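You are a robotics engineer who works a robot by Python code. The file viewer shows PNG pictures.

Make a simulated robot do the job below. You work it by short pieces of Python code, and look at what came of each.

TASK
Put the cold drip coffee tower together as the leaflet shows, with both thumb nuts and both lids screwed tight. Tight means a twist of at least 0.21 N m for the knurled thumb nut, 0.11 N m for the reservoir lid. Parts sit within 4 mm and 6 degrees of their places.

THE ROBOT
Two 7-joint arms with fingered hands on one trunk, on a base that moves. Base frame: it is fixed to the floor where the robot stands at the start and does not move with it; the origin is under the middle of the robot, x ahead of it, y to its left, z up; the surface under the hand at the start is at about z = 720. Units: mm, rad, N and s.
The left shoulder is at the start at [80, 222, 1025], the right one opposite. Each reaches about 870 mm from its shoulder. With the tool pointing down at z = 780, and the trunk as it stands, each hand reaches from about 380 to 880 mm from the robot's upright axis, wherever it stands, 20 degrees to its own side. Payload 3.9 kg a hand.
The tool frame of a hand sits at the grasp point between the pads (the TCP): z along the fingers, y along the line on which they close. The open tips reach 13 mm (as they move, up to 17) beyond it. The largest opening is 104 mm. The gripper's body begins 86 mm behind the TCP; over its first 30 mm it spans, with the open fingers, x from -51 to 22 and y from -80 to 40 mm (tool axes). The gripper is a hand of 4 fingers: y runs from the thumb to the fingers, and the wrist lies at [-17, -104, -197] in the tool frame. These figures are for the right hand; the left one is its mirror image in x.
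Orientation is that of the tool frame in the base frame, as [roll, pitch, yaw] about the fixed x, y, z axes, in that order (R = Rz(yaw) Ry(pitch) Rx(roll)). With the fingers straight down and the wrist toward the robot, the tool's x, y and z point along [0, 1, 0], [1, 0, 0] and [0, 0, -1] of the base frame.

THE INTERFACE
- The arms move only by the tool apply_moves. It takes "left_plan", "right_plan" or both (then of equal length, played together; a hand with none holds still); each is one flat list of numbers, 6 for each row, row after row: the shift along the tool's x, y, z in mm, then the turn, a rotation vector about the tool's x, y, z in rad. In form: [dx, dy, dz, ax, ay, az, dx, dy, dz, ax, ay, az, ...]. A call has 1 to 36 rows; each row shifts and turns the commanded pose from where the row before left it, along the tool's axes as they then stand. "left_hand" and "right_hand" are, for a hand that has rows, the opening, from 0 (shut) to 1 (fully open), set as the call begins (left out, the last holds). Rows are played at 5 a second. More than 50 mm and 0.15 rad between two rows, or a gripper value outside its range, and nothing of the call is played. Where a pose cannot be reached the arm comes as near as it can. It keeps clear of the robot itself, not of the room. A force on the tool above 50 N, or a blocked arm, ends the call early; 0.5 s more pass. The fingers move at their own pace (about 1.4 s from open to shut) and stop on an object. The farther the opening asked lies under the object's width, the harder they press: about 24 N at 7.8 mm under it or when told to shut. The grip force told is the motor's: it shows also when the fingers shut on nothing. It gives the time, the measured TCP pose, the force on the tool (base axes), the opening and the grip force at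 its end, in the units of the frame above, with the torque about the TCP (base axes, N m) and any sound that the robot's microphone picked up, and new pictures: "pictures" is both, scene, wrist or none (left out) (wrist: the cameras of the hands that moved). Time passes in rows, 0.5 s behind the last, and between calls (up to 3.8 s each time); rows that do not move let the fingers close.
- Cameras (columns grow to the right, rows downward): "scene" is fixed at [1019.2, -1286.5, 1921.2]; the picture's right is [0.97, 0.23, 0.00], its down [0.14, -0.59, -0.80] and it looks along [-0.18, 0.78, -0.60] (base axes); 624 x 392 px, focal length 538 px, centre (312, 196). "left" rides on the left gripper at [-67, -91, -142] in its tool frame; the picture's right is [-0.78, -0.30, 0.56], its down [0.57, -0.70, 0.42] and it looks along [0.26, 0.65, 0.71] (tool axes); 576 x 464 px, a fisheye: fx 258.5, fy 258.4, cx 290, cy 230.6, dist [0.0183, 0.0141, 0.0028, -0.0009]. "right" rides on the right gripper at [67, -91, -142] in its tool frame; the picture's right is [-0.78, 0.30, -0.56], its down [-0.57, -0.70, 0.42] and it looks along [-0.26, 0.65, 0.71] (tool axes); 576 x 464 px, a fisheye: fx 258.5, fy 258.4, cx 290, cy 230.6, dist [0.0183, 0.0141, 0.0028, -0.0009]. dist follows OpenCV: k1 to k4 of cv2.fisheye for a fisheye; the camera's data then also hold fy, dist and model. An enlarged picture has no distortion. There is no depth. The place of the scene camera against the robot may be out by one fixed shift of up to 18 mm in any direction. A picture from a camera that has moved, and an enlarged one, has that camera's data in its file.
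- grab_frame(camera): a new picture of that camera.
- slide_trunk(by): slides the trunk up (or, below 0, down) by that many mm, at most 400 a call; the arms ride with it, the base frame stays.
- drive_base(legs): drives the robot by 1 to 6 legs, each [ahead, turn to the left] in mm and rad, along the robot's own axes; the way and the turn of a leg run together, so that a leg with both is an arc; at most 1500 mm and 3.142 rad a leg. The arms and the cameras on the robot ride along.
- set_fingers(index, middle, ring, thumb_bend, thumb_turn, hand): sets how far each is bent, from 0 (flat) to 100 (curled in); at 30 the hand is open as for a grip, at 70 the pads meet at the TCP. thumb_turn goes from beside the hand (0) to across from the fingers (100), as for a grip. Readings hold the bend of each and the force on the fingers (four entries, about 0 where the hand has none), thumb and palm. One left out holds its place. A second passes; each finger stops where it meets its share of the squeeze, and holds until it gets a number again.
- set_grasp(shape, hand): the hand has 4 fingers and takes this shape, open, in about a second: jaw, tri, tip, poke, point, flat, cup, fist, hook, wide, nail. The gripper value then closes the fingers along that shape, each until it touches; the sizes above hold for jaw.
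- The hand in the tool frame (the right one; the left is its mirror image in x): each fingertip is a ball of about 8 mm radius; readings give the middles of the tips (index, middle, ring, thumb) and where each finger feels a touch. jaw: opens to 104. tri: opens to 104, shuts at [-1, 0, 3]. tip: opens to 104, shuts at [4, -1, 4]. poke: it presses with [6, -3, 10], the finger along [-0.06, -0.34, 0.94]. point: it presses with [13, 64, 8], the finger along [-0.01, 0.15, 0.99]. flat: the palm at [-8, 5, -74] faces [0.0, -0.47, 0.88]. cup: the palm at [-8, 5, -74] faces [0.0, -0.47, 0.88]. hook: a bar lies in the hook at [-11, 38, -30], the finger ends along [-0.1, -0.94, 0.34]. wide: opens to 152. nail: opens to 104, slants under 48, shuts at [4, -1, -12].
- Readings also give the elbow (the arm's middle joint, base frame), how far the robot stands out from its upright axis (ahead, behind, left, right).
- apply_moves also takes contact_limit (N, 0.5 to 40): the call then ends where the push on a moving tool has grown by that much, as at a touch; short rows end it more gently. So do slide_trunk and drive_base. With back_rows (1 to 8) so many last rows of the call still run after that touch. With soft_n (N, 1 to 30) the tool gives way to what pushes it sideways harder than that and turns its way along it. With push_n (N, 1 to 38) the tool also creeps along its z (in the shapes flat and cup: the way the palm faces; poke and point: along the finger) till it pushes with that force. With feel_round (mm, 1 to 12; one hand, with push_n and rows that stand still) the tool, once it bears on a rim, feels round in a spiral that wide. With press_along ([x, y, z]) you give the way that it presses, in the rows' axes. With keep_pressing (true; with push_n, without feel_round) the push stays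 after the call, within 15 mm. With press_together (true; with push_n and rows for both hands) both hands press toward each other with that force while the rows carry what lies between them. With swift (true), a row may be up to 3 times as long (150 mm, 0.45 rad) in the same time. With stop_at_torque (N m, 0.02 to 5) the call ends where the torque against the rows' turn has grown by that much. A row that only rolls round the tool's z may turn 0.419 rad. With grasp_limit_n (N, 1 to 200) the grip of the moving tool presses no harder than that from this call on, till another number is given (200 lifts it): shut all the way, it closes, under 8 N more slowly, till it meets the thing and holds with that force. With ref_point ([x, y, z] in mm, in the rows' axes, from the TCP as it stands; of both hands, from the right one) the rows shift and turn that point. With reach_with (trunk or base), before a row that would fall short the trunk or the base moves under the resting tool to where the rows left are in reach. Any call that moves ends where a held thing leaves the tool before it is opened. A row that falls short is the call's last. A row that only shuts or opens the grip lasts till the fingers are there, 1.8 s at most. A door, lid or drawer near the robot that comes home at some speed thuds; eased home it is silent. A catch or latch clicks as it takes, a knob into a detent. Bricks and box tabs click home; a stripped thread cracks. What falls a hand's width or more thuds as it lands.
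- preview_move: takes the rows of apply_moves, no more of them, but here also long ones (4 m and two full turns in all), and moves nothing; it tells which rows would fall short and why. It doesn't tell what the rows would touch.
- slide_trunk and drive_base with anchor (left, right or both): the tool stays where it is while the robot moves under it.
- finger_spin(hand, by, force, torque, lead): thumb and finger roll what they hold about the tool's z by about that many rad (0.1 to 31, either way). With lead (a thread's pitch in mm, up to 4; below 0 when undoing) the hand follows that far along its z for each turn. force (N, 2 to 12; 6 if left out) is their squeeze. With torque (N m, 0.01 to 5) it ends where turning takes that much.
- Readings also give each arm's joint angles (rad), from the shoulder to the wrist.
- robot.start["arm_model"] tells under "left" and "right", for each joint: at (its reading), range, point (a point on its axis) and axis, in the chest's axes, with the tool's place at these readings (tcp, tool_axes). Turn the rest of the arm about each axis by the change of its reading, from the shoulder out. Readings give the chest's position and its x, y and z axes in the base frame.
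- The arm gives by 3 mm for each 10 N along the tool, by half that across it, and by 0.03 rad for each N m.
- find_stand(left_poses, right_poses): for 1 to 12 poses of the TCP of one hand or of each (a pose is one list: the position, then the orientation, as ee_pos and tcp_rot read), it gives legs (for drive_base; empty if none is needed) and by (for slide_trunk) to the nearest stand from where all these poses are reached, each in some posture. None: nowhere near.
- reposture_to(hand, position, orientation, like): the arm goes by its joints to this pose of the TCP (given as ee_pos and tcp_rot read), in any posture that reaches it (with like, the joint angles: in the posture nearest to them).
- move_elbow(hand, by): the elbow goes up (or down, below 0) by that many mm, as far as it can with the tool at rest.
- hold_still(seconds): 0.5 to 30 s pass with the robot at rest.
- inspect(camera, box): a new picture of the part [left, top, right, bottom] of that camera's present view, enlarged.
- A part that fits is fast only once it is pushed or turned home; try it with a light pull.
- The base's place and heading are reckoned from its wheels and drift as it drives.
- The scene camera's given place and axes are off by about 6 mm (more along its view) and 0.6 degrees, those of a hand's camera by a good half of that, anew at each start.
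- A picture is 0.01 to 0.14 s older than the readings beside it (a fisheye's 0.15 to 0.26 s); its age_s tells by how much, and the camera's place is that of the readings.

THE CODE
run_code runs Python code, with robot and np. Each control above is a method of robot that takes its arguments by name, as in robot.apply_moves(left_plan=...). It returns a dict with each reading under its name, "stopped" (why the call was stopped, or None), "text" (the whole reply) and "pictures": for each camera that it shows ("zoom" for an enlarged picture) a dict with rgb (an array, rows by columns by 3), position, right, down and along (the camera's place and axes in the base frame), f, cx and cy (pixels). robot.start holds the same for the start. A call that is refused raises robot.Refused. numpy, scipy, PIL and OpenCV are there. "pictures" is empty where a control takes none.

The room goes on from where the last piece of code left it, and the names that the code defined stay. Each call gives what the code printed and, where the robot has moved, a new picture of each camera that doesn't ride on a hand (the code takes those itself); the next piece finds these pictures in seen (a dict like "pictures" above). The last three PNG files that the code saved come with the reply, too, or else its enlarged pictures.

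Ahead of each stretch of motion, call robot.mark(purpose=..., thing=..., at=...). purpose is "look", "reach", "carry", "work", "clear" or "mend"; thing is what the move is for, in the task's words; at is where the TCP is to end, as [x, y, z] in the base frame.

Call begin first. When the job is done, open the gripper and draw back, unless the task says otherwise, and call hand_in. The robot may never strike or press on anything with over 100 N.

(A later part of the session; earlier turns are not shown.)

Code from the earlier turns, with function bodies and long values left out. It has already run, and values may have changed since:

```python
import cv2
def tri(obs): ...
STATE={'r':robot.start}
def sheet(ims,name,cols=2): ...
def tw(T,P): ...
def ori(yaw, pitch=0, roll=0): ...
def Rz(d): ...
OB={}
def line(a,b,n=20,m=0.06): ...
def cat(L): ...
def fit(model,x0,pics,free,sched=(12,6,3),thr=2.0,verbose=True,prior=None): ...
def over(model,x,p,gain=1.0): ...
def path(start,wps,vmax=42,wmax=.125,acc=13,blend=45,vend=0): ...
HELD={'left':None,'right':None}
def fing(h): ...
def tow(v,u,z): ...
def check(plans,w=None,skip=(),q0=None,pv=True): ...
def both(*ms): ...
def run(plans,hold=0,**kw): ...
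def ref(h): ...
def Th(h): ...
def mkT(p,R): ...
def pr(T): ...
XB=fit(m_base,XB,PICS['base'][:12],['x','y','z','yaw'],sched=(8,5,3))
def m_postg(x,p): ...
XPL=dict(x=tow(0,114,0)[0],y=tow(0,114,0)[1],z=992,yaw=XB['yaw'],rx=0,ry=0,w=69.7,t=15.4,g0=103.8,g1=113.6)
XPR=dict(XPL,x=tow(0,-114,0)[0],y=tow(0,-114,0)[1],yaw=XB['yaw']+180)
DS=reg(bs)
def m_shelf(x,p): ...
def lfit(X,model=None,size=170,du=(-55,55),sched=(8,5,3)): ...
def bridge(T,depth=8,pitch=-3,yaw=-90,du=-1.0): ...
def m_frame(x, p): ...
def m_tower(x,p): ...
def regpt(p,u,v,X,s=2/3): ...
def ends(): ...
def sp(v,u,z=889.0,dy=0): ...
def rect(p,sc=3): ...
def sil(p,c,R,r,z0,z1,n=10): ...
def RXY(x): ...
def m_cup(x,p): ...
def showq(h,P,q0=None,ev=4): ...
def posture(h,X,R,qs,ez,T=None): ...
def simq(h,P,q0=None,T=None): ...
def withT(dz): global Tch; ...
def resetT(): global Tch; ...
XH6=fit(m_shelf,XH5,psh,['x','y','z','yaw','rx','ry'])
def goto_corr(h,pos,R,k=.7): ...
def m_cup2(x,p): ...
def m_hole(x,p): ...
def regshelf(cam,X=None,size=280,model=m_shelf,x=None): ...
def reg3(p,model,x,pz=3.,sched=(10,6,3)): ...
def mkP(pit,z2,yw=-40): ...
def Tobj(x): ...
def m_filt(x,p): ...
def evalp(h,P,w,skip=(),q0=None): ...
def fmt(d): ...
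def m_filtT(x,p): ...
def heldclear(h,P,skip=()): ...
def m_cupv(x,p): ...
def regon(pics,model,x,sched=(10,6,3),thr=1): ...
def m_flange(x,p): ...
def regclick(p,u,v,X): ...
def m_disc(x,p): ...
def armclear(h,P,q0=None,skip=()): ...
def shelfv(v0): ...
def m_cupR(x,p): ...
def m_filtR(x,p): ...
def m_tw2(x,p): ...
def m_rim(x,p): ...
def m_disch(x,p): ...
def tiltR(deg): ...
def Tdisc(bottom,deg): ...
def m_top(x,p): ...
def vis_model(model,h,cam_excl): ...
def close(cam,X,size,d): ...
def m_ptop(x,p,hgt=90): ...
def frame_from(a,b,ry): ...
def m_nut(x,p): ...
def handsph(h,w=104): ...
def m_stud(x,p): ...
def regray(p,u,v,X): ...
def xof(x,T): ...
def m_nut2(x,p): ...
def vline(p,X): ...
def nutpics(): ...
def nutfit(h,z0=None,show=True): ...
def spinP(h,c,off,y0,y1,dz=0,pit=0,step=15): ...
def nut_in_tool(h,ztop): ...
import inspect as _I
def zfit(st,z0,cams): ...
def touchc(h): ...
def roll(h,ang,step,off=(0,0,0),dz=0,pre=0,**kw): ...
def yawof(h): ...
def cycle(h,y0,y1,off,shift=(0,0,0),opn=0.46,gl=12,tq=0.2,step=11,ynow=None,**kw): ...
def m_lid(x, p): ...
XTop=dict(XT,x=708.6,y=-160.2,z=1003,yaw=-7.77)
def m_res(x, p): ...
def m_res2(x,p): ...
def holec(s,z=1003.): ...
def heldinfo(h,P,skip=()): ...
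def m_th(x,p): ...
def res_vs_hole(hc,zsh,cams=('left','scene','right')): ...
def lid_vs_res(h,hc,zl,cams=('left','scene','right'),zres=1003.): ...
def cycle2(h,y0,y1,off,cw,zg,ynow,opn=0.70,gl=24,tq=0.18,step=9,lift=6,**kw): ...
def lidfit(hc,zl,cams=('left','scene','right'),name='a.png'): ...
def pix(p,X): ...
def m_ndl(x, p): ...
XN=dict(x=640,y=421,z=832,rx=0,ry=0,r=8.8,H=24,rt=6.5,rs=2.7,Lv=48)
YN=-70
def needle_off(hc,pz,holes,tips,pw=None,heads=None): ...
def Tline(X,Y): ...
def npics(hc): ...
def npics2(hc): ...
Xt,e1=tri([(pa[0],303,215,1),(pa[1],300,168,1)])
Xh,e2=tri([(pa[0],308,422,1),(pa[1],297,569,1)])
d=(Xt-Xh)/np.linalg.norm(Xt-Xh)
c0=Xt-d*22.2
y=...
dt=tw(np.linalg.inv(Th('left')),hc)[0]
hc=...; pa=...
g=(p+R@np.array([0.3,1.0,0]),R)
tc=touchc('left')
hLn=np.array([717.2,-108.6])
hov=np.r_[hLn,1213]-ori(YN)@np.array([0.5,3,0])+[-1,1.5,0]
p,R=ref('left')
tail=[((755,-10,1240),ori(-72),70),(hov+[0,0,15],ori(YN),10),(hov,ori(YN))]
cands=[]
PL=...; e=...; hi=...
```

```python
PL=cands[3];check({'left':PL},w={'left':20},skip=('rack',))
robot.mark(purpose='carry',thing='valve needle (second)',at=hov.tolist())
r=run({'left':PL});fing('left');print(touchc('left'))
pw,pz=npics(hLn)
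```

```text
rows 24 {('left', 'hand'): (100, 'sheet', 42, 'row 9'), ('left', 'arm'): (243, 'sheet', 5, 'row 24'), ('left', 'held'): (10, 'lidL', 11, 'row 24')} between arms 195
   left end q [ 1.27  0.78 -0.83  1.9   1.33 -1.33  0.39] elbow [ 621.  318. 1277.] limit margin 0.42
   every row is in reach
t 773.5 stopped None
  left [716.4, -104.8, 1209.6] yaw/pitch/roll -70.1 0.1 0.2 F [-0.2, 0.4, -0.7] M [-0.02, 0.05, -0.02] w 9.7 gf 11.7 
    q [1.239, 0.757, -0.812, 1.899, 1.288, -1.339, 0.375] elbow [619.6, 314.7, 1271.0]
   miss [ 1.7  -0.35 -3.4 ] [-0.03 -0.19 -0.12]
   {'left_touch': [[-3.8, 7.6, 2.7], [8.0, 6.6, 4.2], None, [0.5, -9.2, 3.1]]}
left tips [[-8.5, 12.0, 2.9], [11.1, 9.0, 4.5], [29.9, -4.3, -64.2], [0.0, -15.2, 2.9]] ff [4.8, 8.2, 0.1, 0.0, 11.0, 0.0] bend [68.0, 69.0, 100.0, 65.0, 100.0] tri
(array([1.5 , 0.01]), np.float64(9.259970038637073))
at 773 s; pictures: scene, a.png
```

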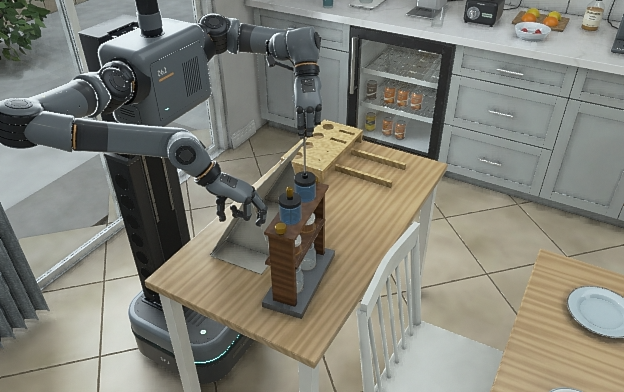

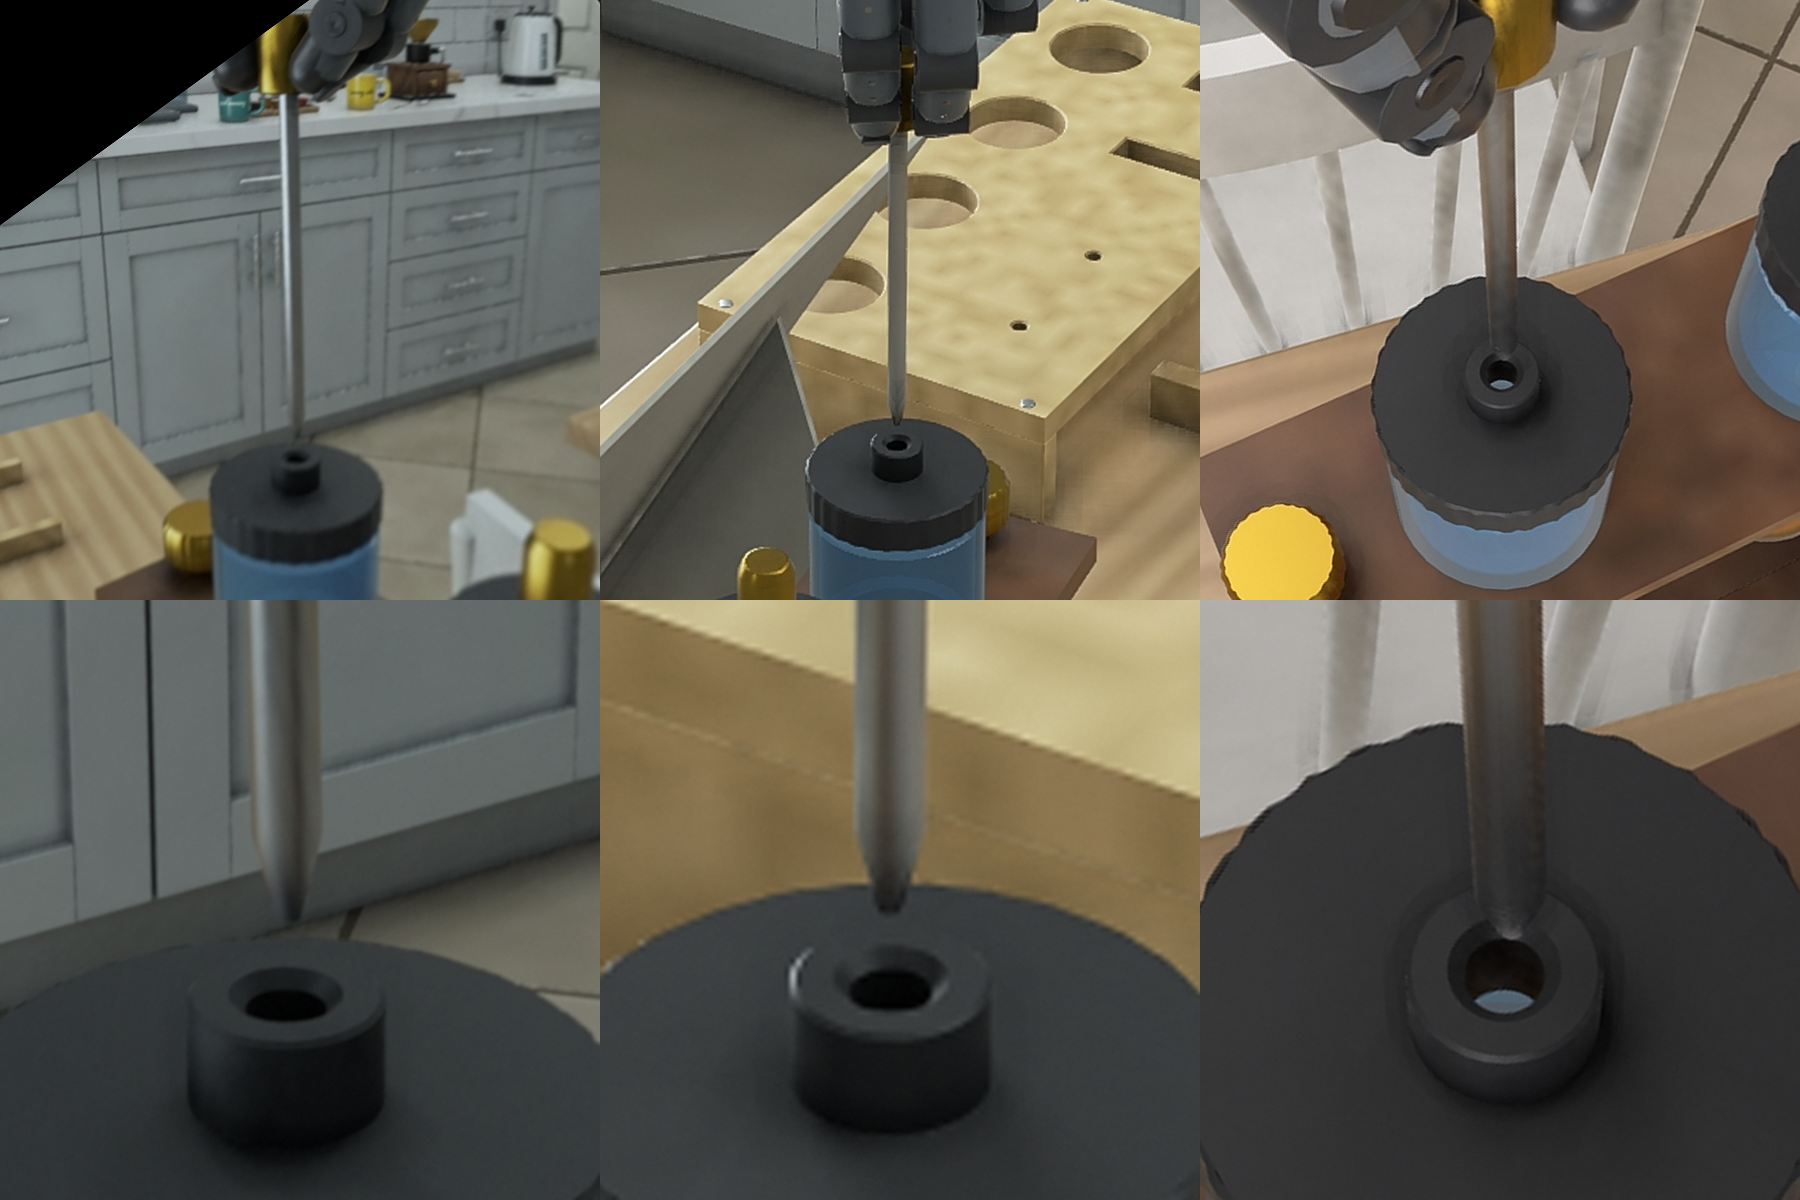

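```python
X,Y,H=needle_off(hLn,pz,[(286,392),(291,378),(304,367)],[(293,318),(291,309),(311,338)],pw[:2],[(288,92),(299,128)])
p,R=ref('left');D=mkT(H+[0,0,1.0],np.eye(3))@np.linalg.inv(Tline(X,Y));g=pr(D@mkT(p,R));print(g[0]-p)
if np.linalg.norm((X-H)[:2])<2 and np.linalg.norm((Y-H)[:2])<6:
    PL=path((p,R),[(g[0],g[1],2),(g[0]+[0,0,-116.0],g[1])],vmax=5,acc=1.5);print(len(PL))
    robot.mark(purpose='work',thing='valve needle (second)',at=(g[0]+[0,0,-114]).tolist())
    r=run({'left':PL},contact_limit=4);fing('left')
    pw,pz=npics2(hLn)
```

```text
tip off [-0.12 -0.41  7.1 ] [0.4, 0.2, 0.5]
head off [ -0.13   1.81 118.74] [1.5, 1.5] length 111.7
[ 0.14 -2.1  -6.03]
28
t 779.3 stopped None
  left [715.4, -106.4, 1088.4] yaw/pitch/roll -70.2 -1.2 0.5 F [0.7, -0.3, 2.4] M [-0.01, -0.03, -0.02] w 7.8 gf 11.3 
    q [1.075, 0.74, -0.967, 1.909, 1.101, -1.175, 0.37] elbow [604.8, 328.5, 1215.4]
   miss [ 0.56  0.15 -2.57] [ 0.15 -0.09 -0.23]
   {'left_touch': [[-4.4, 7.2, 3.9], [7.5, 5.3, 5.8], None, [-0.6, -9.0, 2.7]]}
left tips [[-7.4, 12.5, 3.9], [10.7, 7.3, 3.1], [29.9, -4.3, -64.2], [0.0, -15.2, 2.9]] ff [4.4, 12.9, 0.0, 0.0, 11.8, 0.0] bend [67.0, 70.0, 100.0, 66.0, 100.0] tri
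at 779 s; pictures: scene, a.png
```

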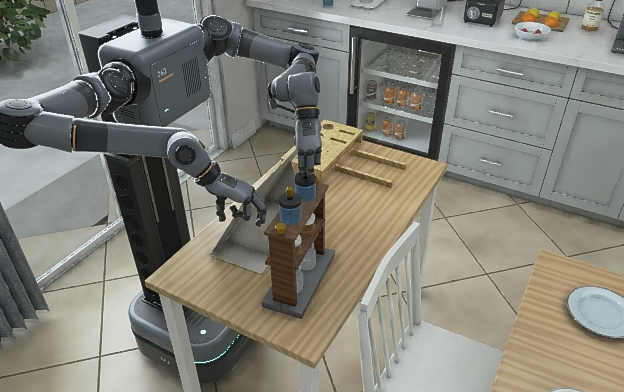

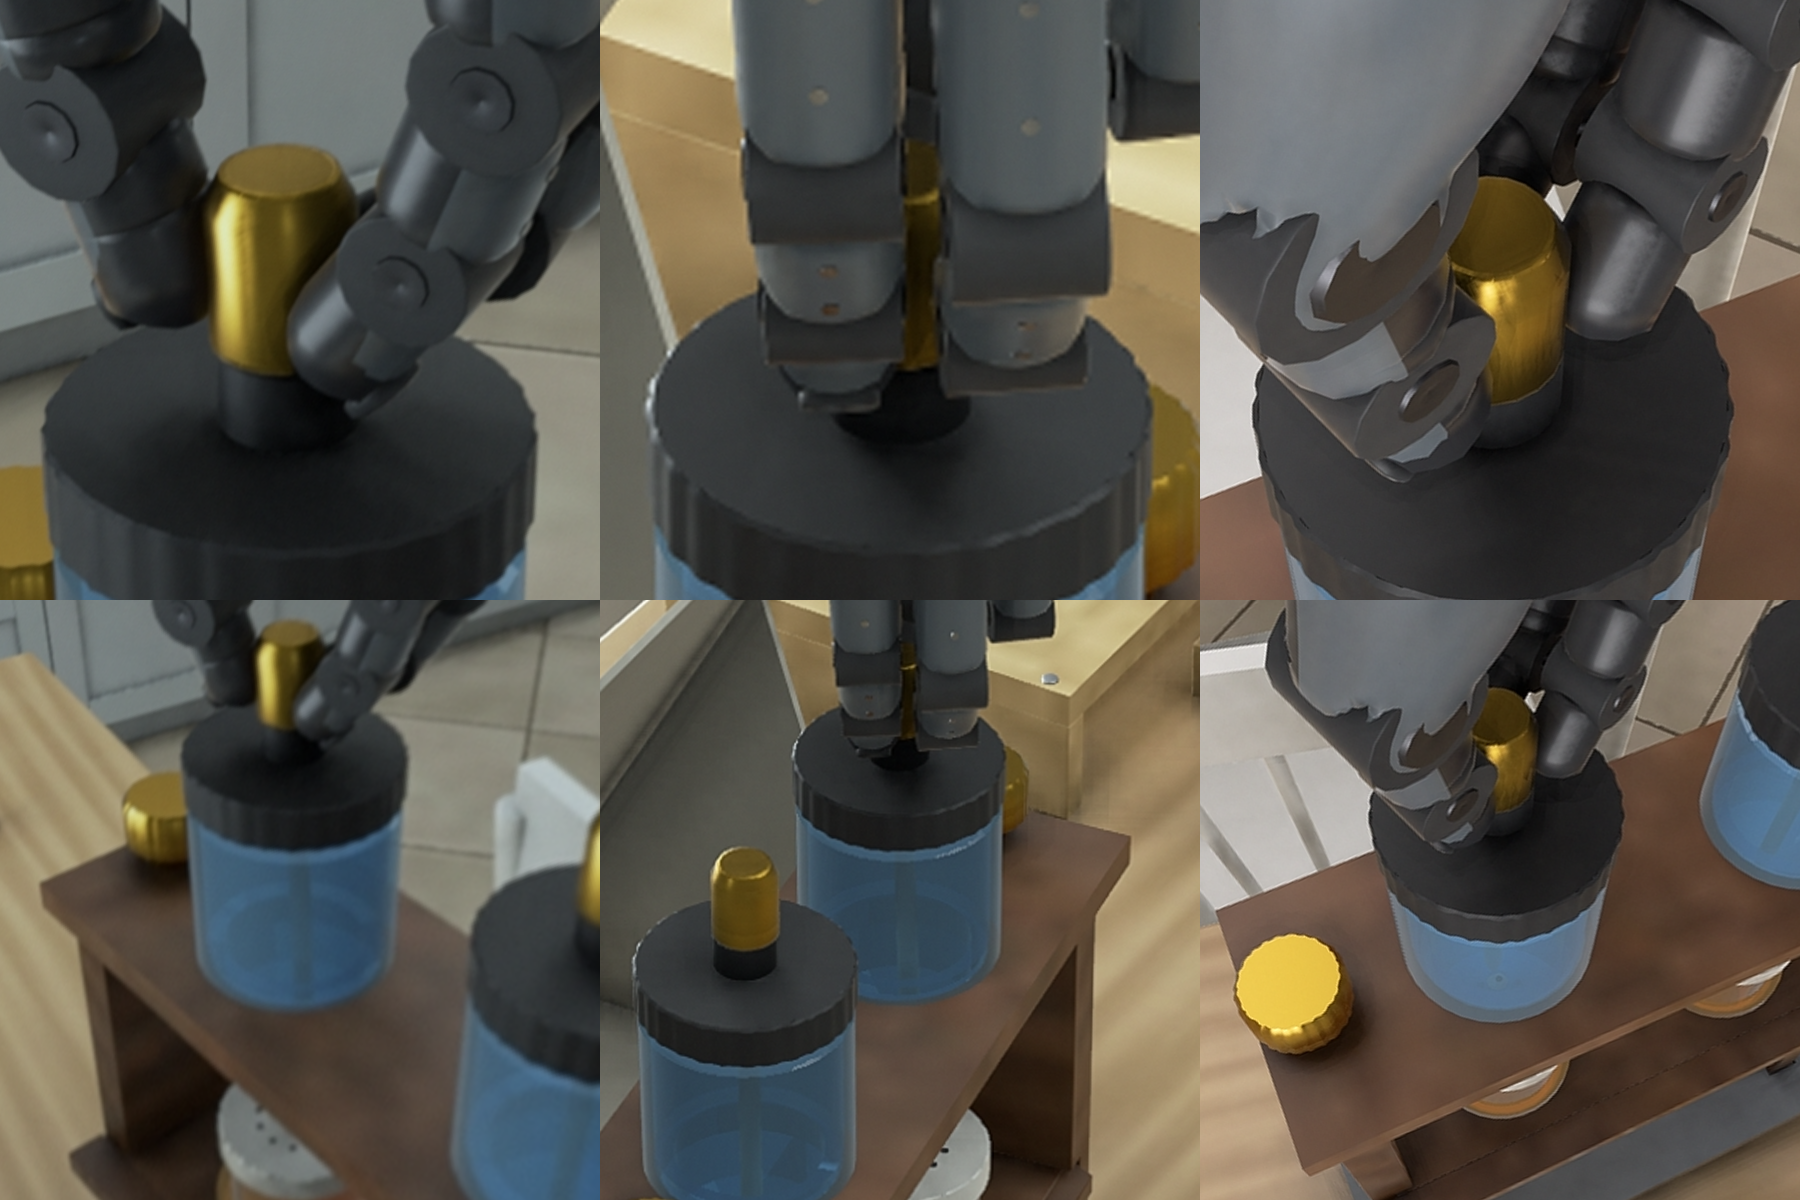

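```python
HELD['left']=None;OB['ndL']=(np.r_[hLn,1091],np.eye(3),(8,8,11))
p,R=ref('left');endL=np.array([790,120,1140.])
PL=[(p,R)]+path((p,R),[(p+[0,0,46],ori(-70),14),(endL,ori(-85))])
e=evalp('left',PL[4:],104);print(fmt(e))
robot.mark(purpose='clear',thing='valve needle (second)',at=endL.tolist())
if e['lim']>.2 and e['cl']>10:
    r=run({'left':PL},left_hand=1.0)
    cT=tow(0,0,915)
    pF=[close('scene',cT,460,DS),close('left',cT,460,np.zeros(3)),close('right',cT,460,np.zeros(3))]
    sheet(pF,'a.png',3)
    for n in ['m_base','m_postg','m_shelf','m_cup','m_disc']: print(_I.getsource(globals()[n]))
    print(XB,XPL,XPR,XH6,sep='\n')
```

```text
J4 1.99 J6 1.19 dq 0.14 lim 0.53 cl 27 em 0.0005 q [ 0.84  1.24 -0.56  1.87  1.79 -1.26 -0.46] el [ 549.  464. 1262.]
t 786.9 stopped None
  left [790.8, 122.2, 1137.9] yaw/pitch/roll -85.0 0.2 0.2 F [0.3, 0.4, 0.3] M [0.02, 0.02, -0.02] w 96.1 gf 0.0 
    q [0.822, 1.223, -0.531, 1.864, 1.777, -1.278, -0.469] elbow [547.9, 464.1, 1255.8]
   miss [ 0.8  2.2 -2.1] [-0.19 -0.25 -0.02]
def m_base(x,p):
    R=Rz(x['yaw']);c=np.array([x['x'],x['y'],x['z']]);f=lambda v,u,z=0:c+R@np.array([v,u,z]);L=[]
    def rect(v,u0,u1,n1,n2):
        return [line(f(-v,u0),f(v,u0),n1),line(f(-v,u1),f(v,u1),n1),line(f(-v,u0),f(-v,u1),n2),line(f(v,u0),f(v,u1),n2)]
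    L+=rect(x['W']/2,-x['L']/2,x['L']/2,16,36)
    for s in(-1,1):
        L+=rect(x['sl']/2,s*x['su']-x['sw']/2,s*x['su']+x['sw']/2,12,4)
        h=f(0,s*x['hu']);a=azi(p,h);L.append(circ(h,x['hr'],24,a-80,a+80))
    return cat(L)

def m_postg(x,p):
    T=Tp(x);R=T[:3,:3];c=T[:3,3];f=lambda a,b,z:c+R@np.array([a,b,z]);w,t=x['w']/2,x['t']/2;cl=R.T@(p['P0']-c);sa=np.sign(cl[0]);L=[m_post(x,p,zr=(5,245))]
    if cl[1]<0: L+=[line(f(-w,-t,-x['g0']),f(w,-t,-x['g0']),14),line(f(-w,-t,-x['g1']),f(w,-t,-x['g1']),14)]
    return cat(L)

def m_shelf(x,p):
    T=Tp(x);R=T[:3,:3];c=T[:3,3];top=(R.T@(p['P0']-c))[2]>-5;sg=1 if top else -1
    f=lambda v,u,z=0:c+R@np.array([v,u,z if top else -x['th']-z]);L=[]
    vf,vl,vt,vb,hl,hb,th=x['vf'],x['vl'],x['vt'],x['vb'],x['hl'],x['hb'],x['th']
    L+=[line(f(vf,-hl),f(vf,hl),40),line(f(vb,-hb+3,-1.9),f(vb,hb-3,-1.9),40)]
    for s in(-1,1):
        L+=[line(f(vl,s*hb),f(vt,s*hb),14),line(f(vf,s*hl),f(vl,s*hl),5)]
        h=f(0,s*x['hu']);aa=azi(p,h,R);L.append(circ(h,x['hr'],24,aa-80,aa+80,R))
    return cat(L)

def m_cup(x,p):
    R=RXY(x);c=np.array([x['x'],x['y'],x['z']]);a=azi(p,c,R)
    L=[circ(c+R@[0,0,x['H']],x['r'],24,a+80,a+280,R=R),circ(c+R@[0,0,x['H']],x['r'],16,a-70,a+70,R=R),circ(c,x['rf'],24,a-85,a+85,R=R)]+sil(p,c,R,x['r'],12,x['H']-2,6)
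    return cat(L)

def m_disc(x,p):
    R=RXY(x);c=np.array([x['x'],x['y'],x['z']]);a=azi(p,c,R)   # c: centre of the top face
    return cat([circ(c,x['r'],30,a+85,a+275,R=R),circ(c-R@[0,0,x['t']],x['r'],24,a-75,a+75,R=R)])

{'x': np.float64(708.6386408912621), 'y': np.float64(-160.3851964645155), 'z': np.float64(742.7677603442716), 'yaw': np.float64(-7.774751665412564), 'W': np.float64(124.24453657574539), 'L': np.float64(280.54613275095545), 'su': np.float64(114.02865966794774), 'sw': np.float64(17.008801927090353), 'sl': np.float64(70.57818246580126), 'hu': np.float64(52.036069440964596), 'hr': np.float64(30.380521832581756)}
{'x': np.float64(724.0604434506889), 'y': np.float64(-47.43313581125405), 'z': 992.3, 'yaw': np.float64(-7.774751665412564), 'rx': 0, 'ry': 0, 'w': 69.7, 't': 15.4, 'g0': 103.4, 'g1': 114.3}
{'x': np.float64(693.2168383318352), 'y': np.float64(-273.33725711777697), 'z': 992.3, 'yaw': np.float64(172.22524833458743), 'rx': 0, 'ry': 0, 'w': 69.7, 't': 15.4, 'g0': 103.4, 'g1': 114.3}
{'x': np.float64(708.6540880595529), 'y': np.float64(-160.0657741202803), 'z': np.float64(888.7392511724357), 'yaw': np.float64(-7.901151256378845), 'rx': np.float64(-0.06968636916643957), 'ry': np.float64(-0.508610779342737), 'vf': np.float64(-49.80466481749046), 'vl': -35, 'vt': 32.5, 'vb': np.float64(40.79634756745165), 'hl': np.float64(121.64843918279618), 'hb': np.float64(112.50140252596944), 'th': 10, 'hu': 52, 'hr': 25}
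at 788 s; pictures: scene, a.png
```

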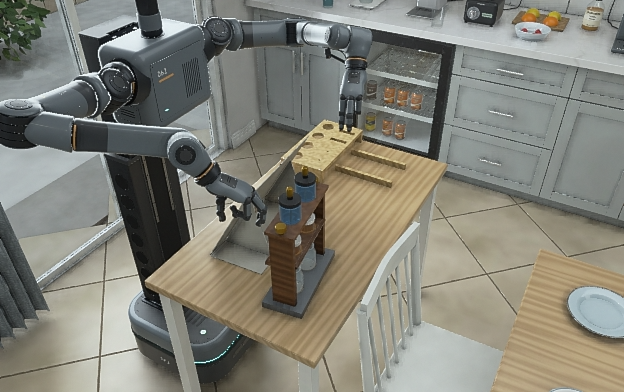

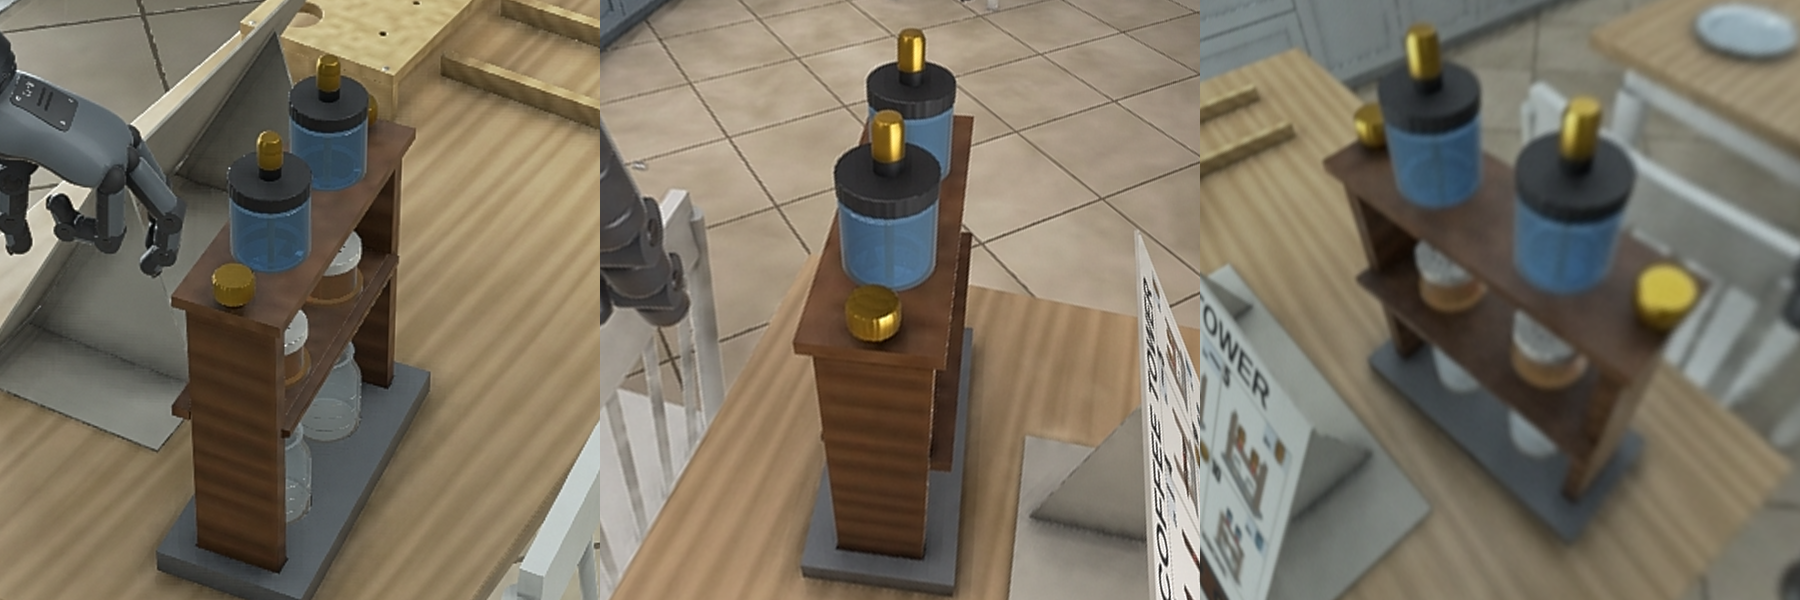

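```python
Z=np.zeros(3)
pb=[close('scene',tow(0,-60,760),260,DS),close('left',tow(0,60,760),260,Z),close('right',tow(-20,0,760),320,Z)]
def m_baseo(x,p):
    R=Rz(x['yaw']);c=np.array([x['x'],x['y'],x['z']]);f=lambda v,u,z=0:c+R@np.array([v,u,z]);w,l=x['W']/2,x['L']/2
    return cat([line(f(-w,-l),f(w,-l),16),line(f(-w,l),f(w,l),16),line(f(-w,-l),f(-w,l),36),line(f(w,-l),f(w,l),36)])
pS=close('scene',tow(0,0,880),400,DS)
xb=fit(m_baseo,XB,[pS],['x','y','yaw'],sched=(6,4,2))
xt=fit(m_top,XTop,[pS],['x','y','yaw'],sched=(6,4,2))
pS2=close('scene',tow(0,0,885),260,DS);xs=fit(m_shelf,XH6,[pS2],['x','y','yaw'],sched=(6,4,2),prior={'y':1})
ims=[over(both((m_baseo,xb),(m_top,xt)),xb,pS),over(m_shelf,xs,pS2),close('scene',tow(-38,-118,884),60,DS),close('left',tow(-38,118,884),70,Z),close('scene',tow(10,-114,745),110,DS),close('left',tow(0,114,745),110,Z)]
sheet(ims,'a.png',3)
ims=[close('right',tow(0,-52,910),110,Z),close('right',tow(0,52,910),110,Z),close('right',tow(0,0,790),220,Z),close('scene',tow(0,52,910),110,DS),close('scene',tow(0,0,790),200,DS),close('scene',tow(0,0,1050),250,DS)]
sheet(ims,'b.png',3)
```

```text
{'x': 708.87, 'y': -159.51, 'yaw': -8.49} n [64] med 0.09
{'x': 708.65, 'y': -160.05, 'yaw': -8.92} n [110] med 0.49
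{'x': 709.87, 'y': -158.1, 'yaw': -7.77} n [80] med 0.7
at 794 s; pictures: a.png, b.png
```

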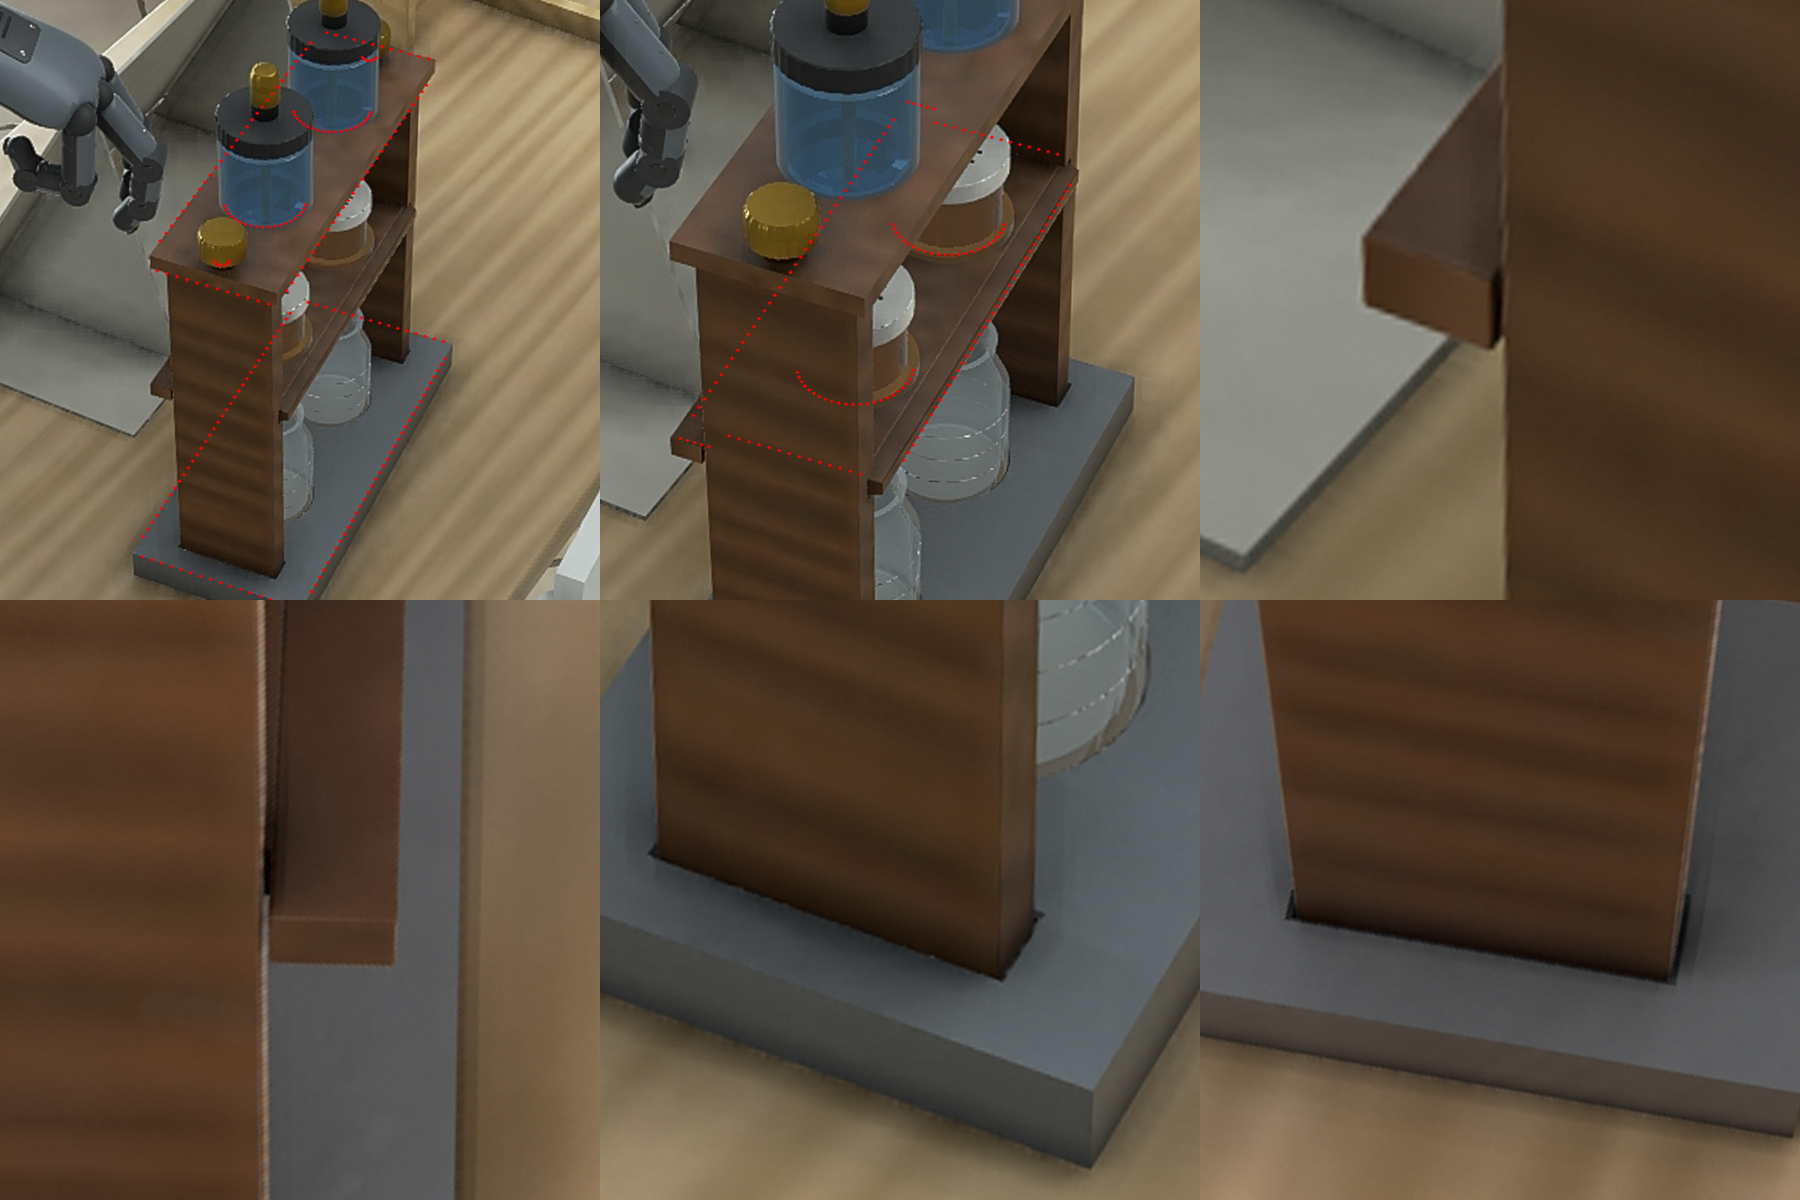

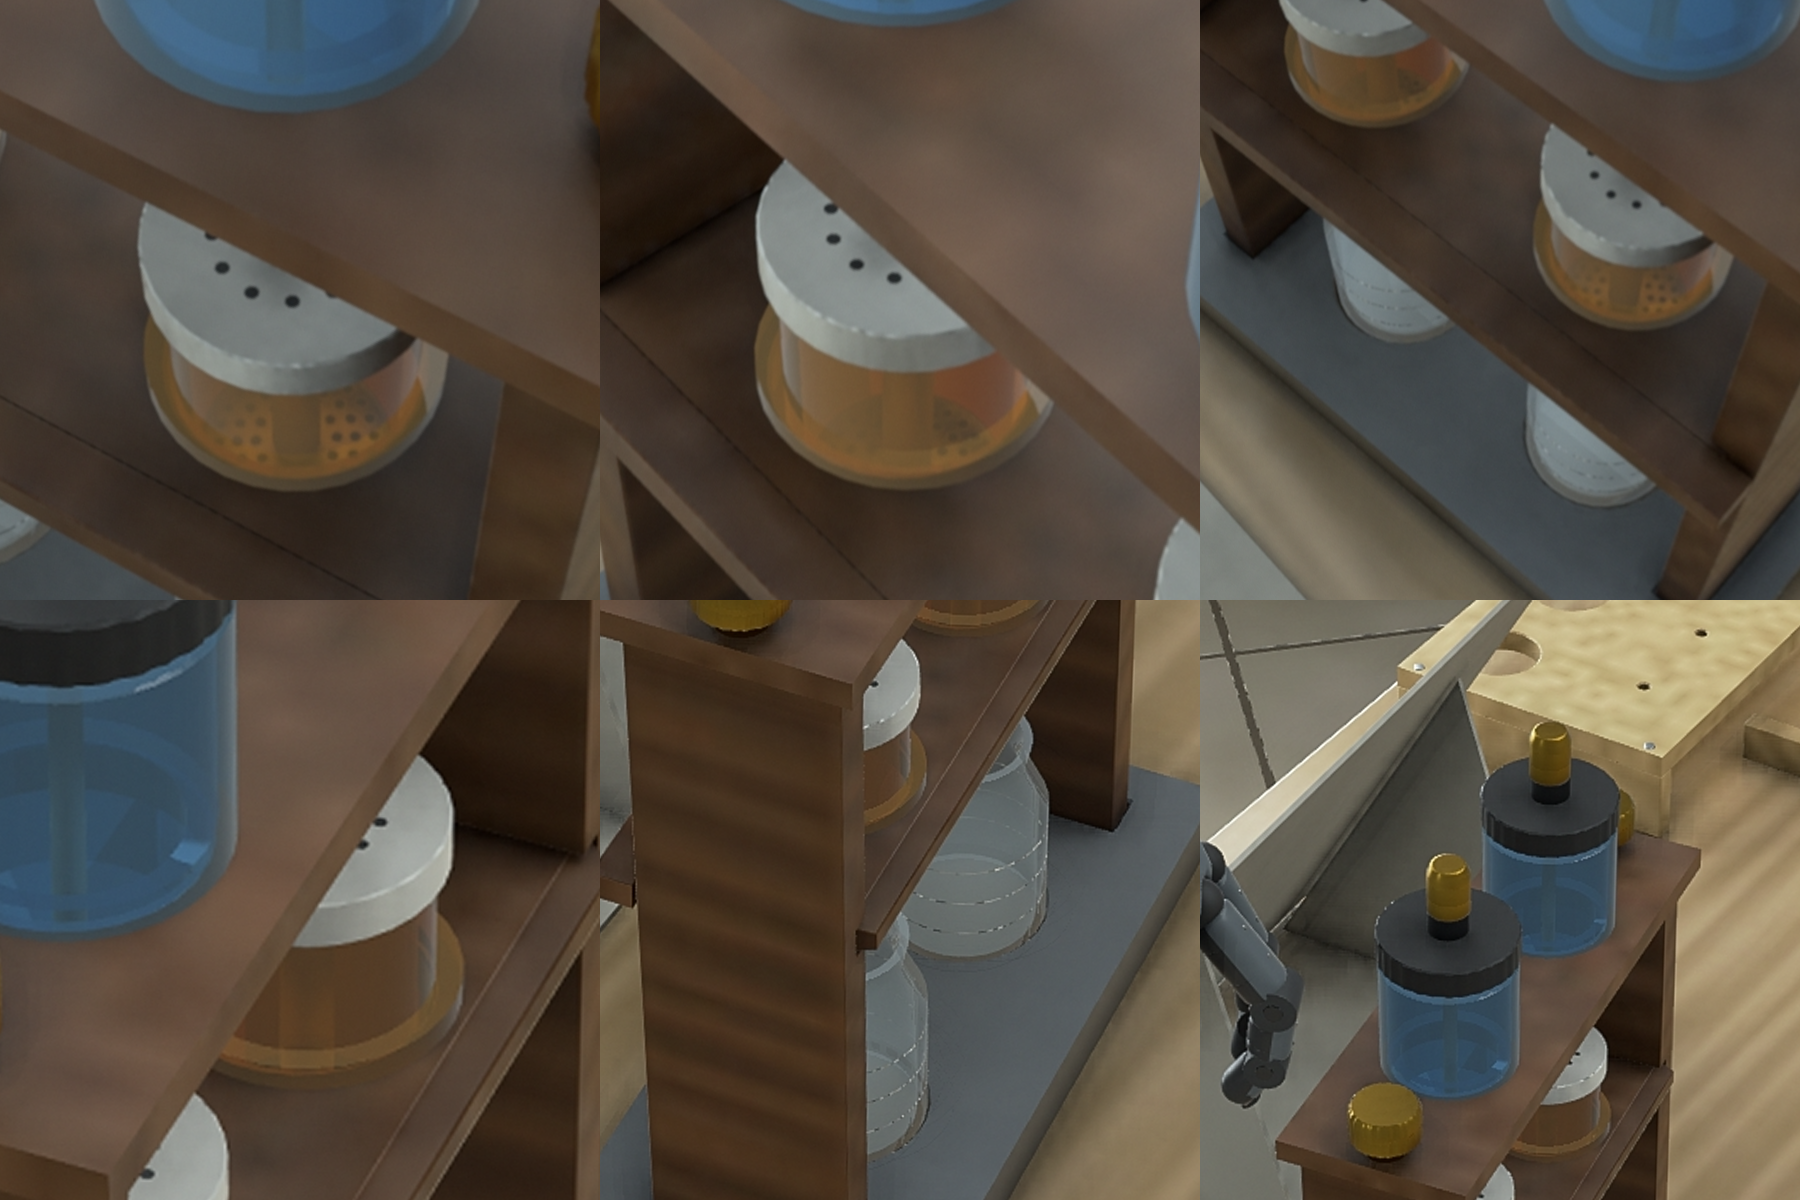

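```python
endR=np.array([575,-440,1110.])
PR=path(ref('right'),[(endR,ori(12))]);e=evalp('right',PR,104);print(fmt(e))
robot.mark(purpose='clear',thing='cold drip coffee tower',at=endR.tolist())
if e['lim']>.12 and e['cl']>15:
    r=run({'right':PR},right_hand=1.0)
s=robot.grab_frame(camera='scene')['pictures']['scene']
sheet([cv2.resize(robot.start['pictures']['scene']['rgb'],(936,588),interpolation=cv2.INTER_CUBIC),cv2.resize(s['rgb'],(936,588),interpolation=cv2.INTER_CUBIC)],'a.png',2)
sheet([close('scene',tow(0,0,915),460,DS),close('right',tow(0,0,915),460,np.zeros(3)),close('right',[480,-20,850],420,np.zeros(3))],'b.png',3)
```

```text
J4 2.24 J6 0.66 dq 0.19 lim 0.27 cl 66 em 0.0006 q [ 0.68  1.94 -0.8   2.04  1.97 -0.68 -0.19] el [ 139. -416. 1389.]
t 795.6 stopped None
  right [576.0, -439.6, 1107.6] yaw/pitch/roll 12.2 -0.0 -0.1 F [-0.3, -0.6, 0.1] M [0.01, 0.01, -0.03] w 102.7 gf 0.0 
    q [0.658, 1.943, -0.764, 2.037, 1.979, -0.696, -0.204] elbow [138.7, -412.2, 1387.9]
   miss [ 1.   0.4 -2.4] [-0.06  0.01  0.16]
at 797 s; pictures: scene, a.png, b.png
```

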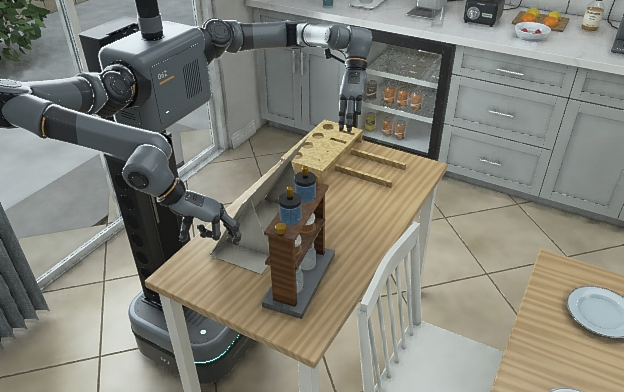

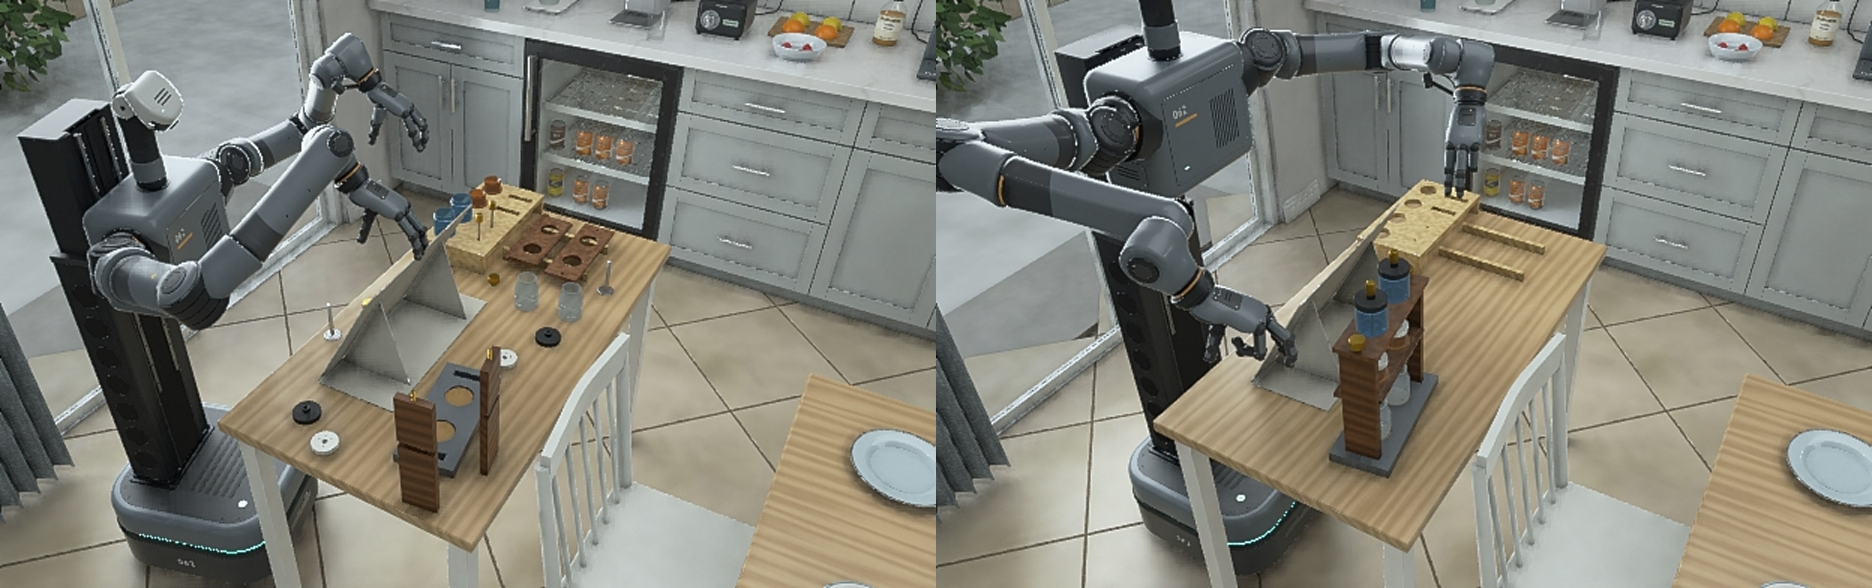

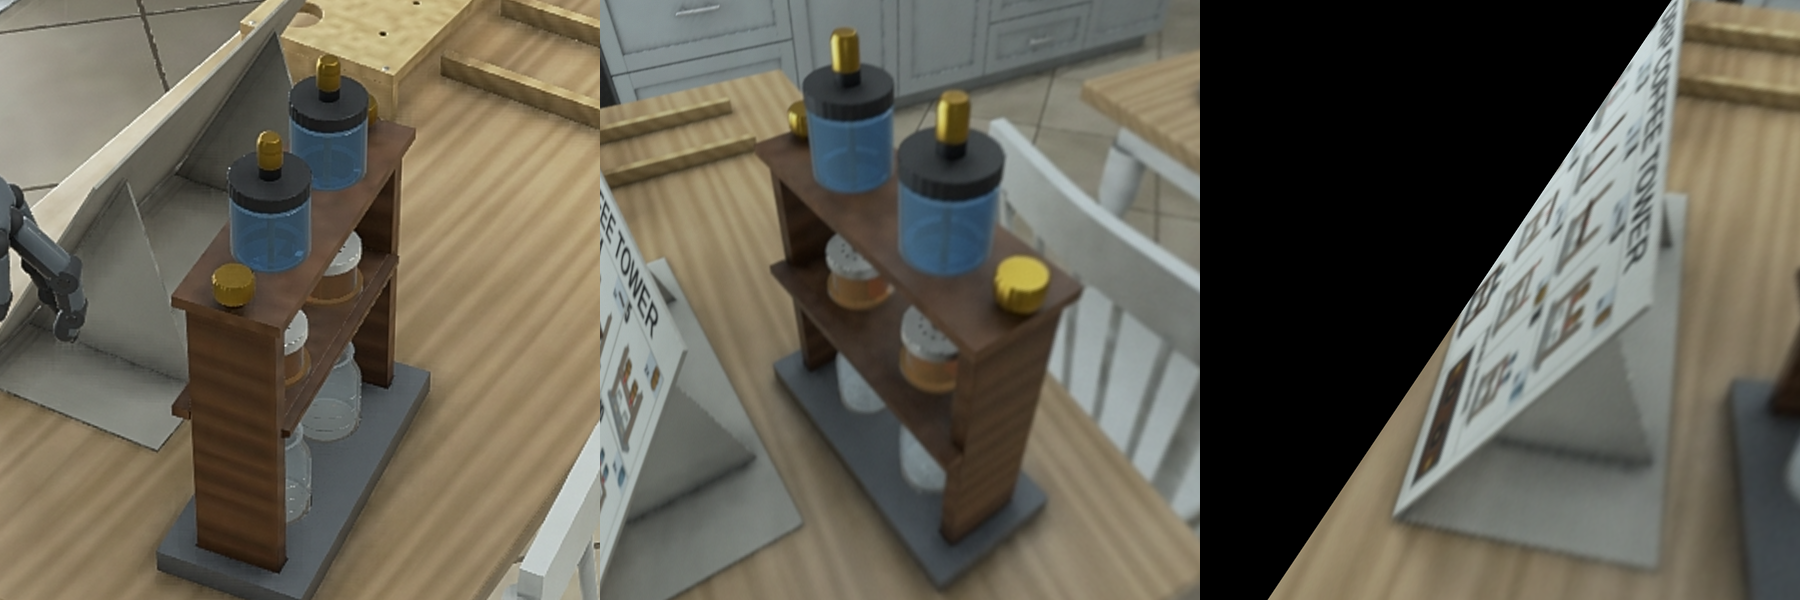

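Request:
hand_in()

```text
Handed in.
```

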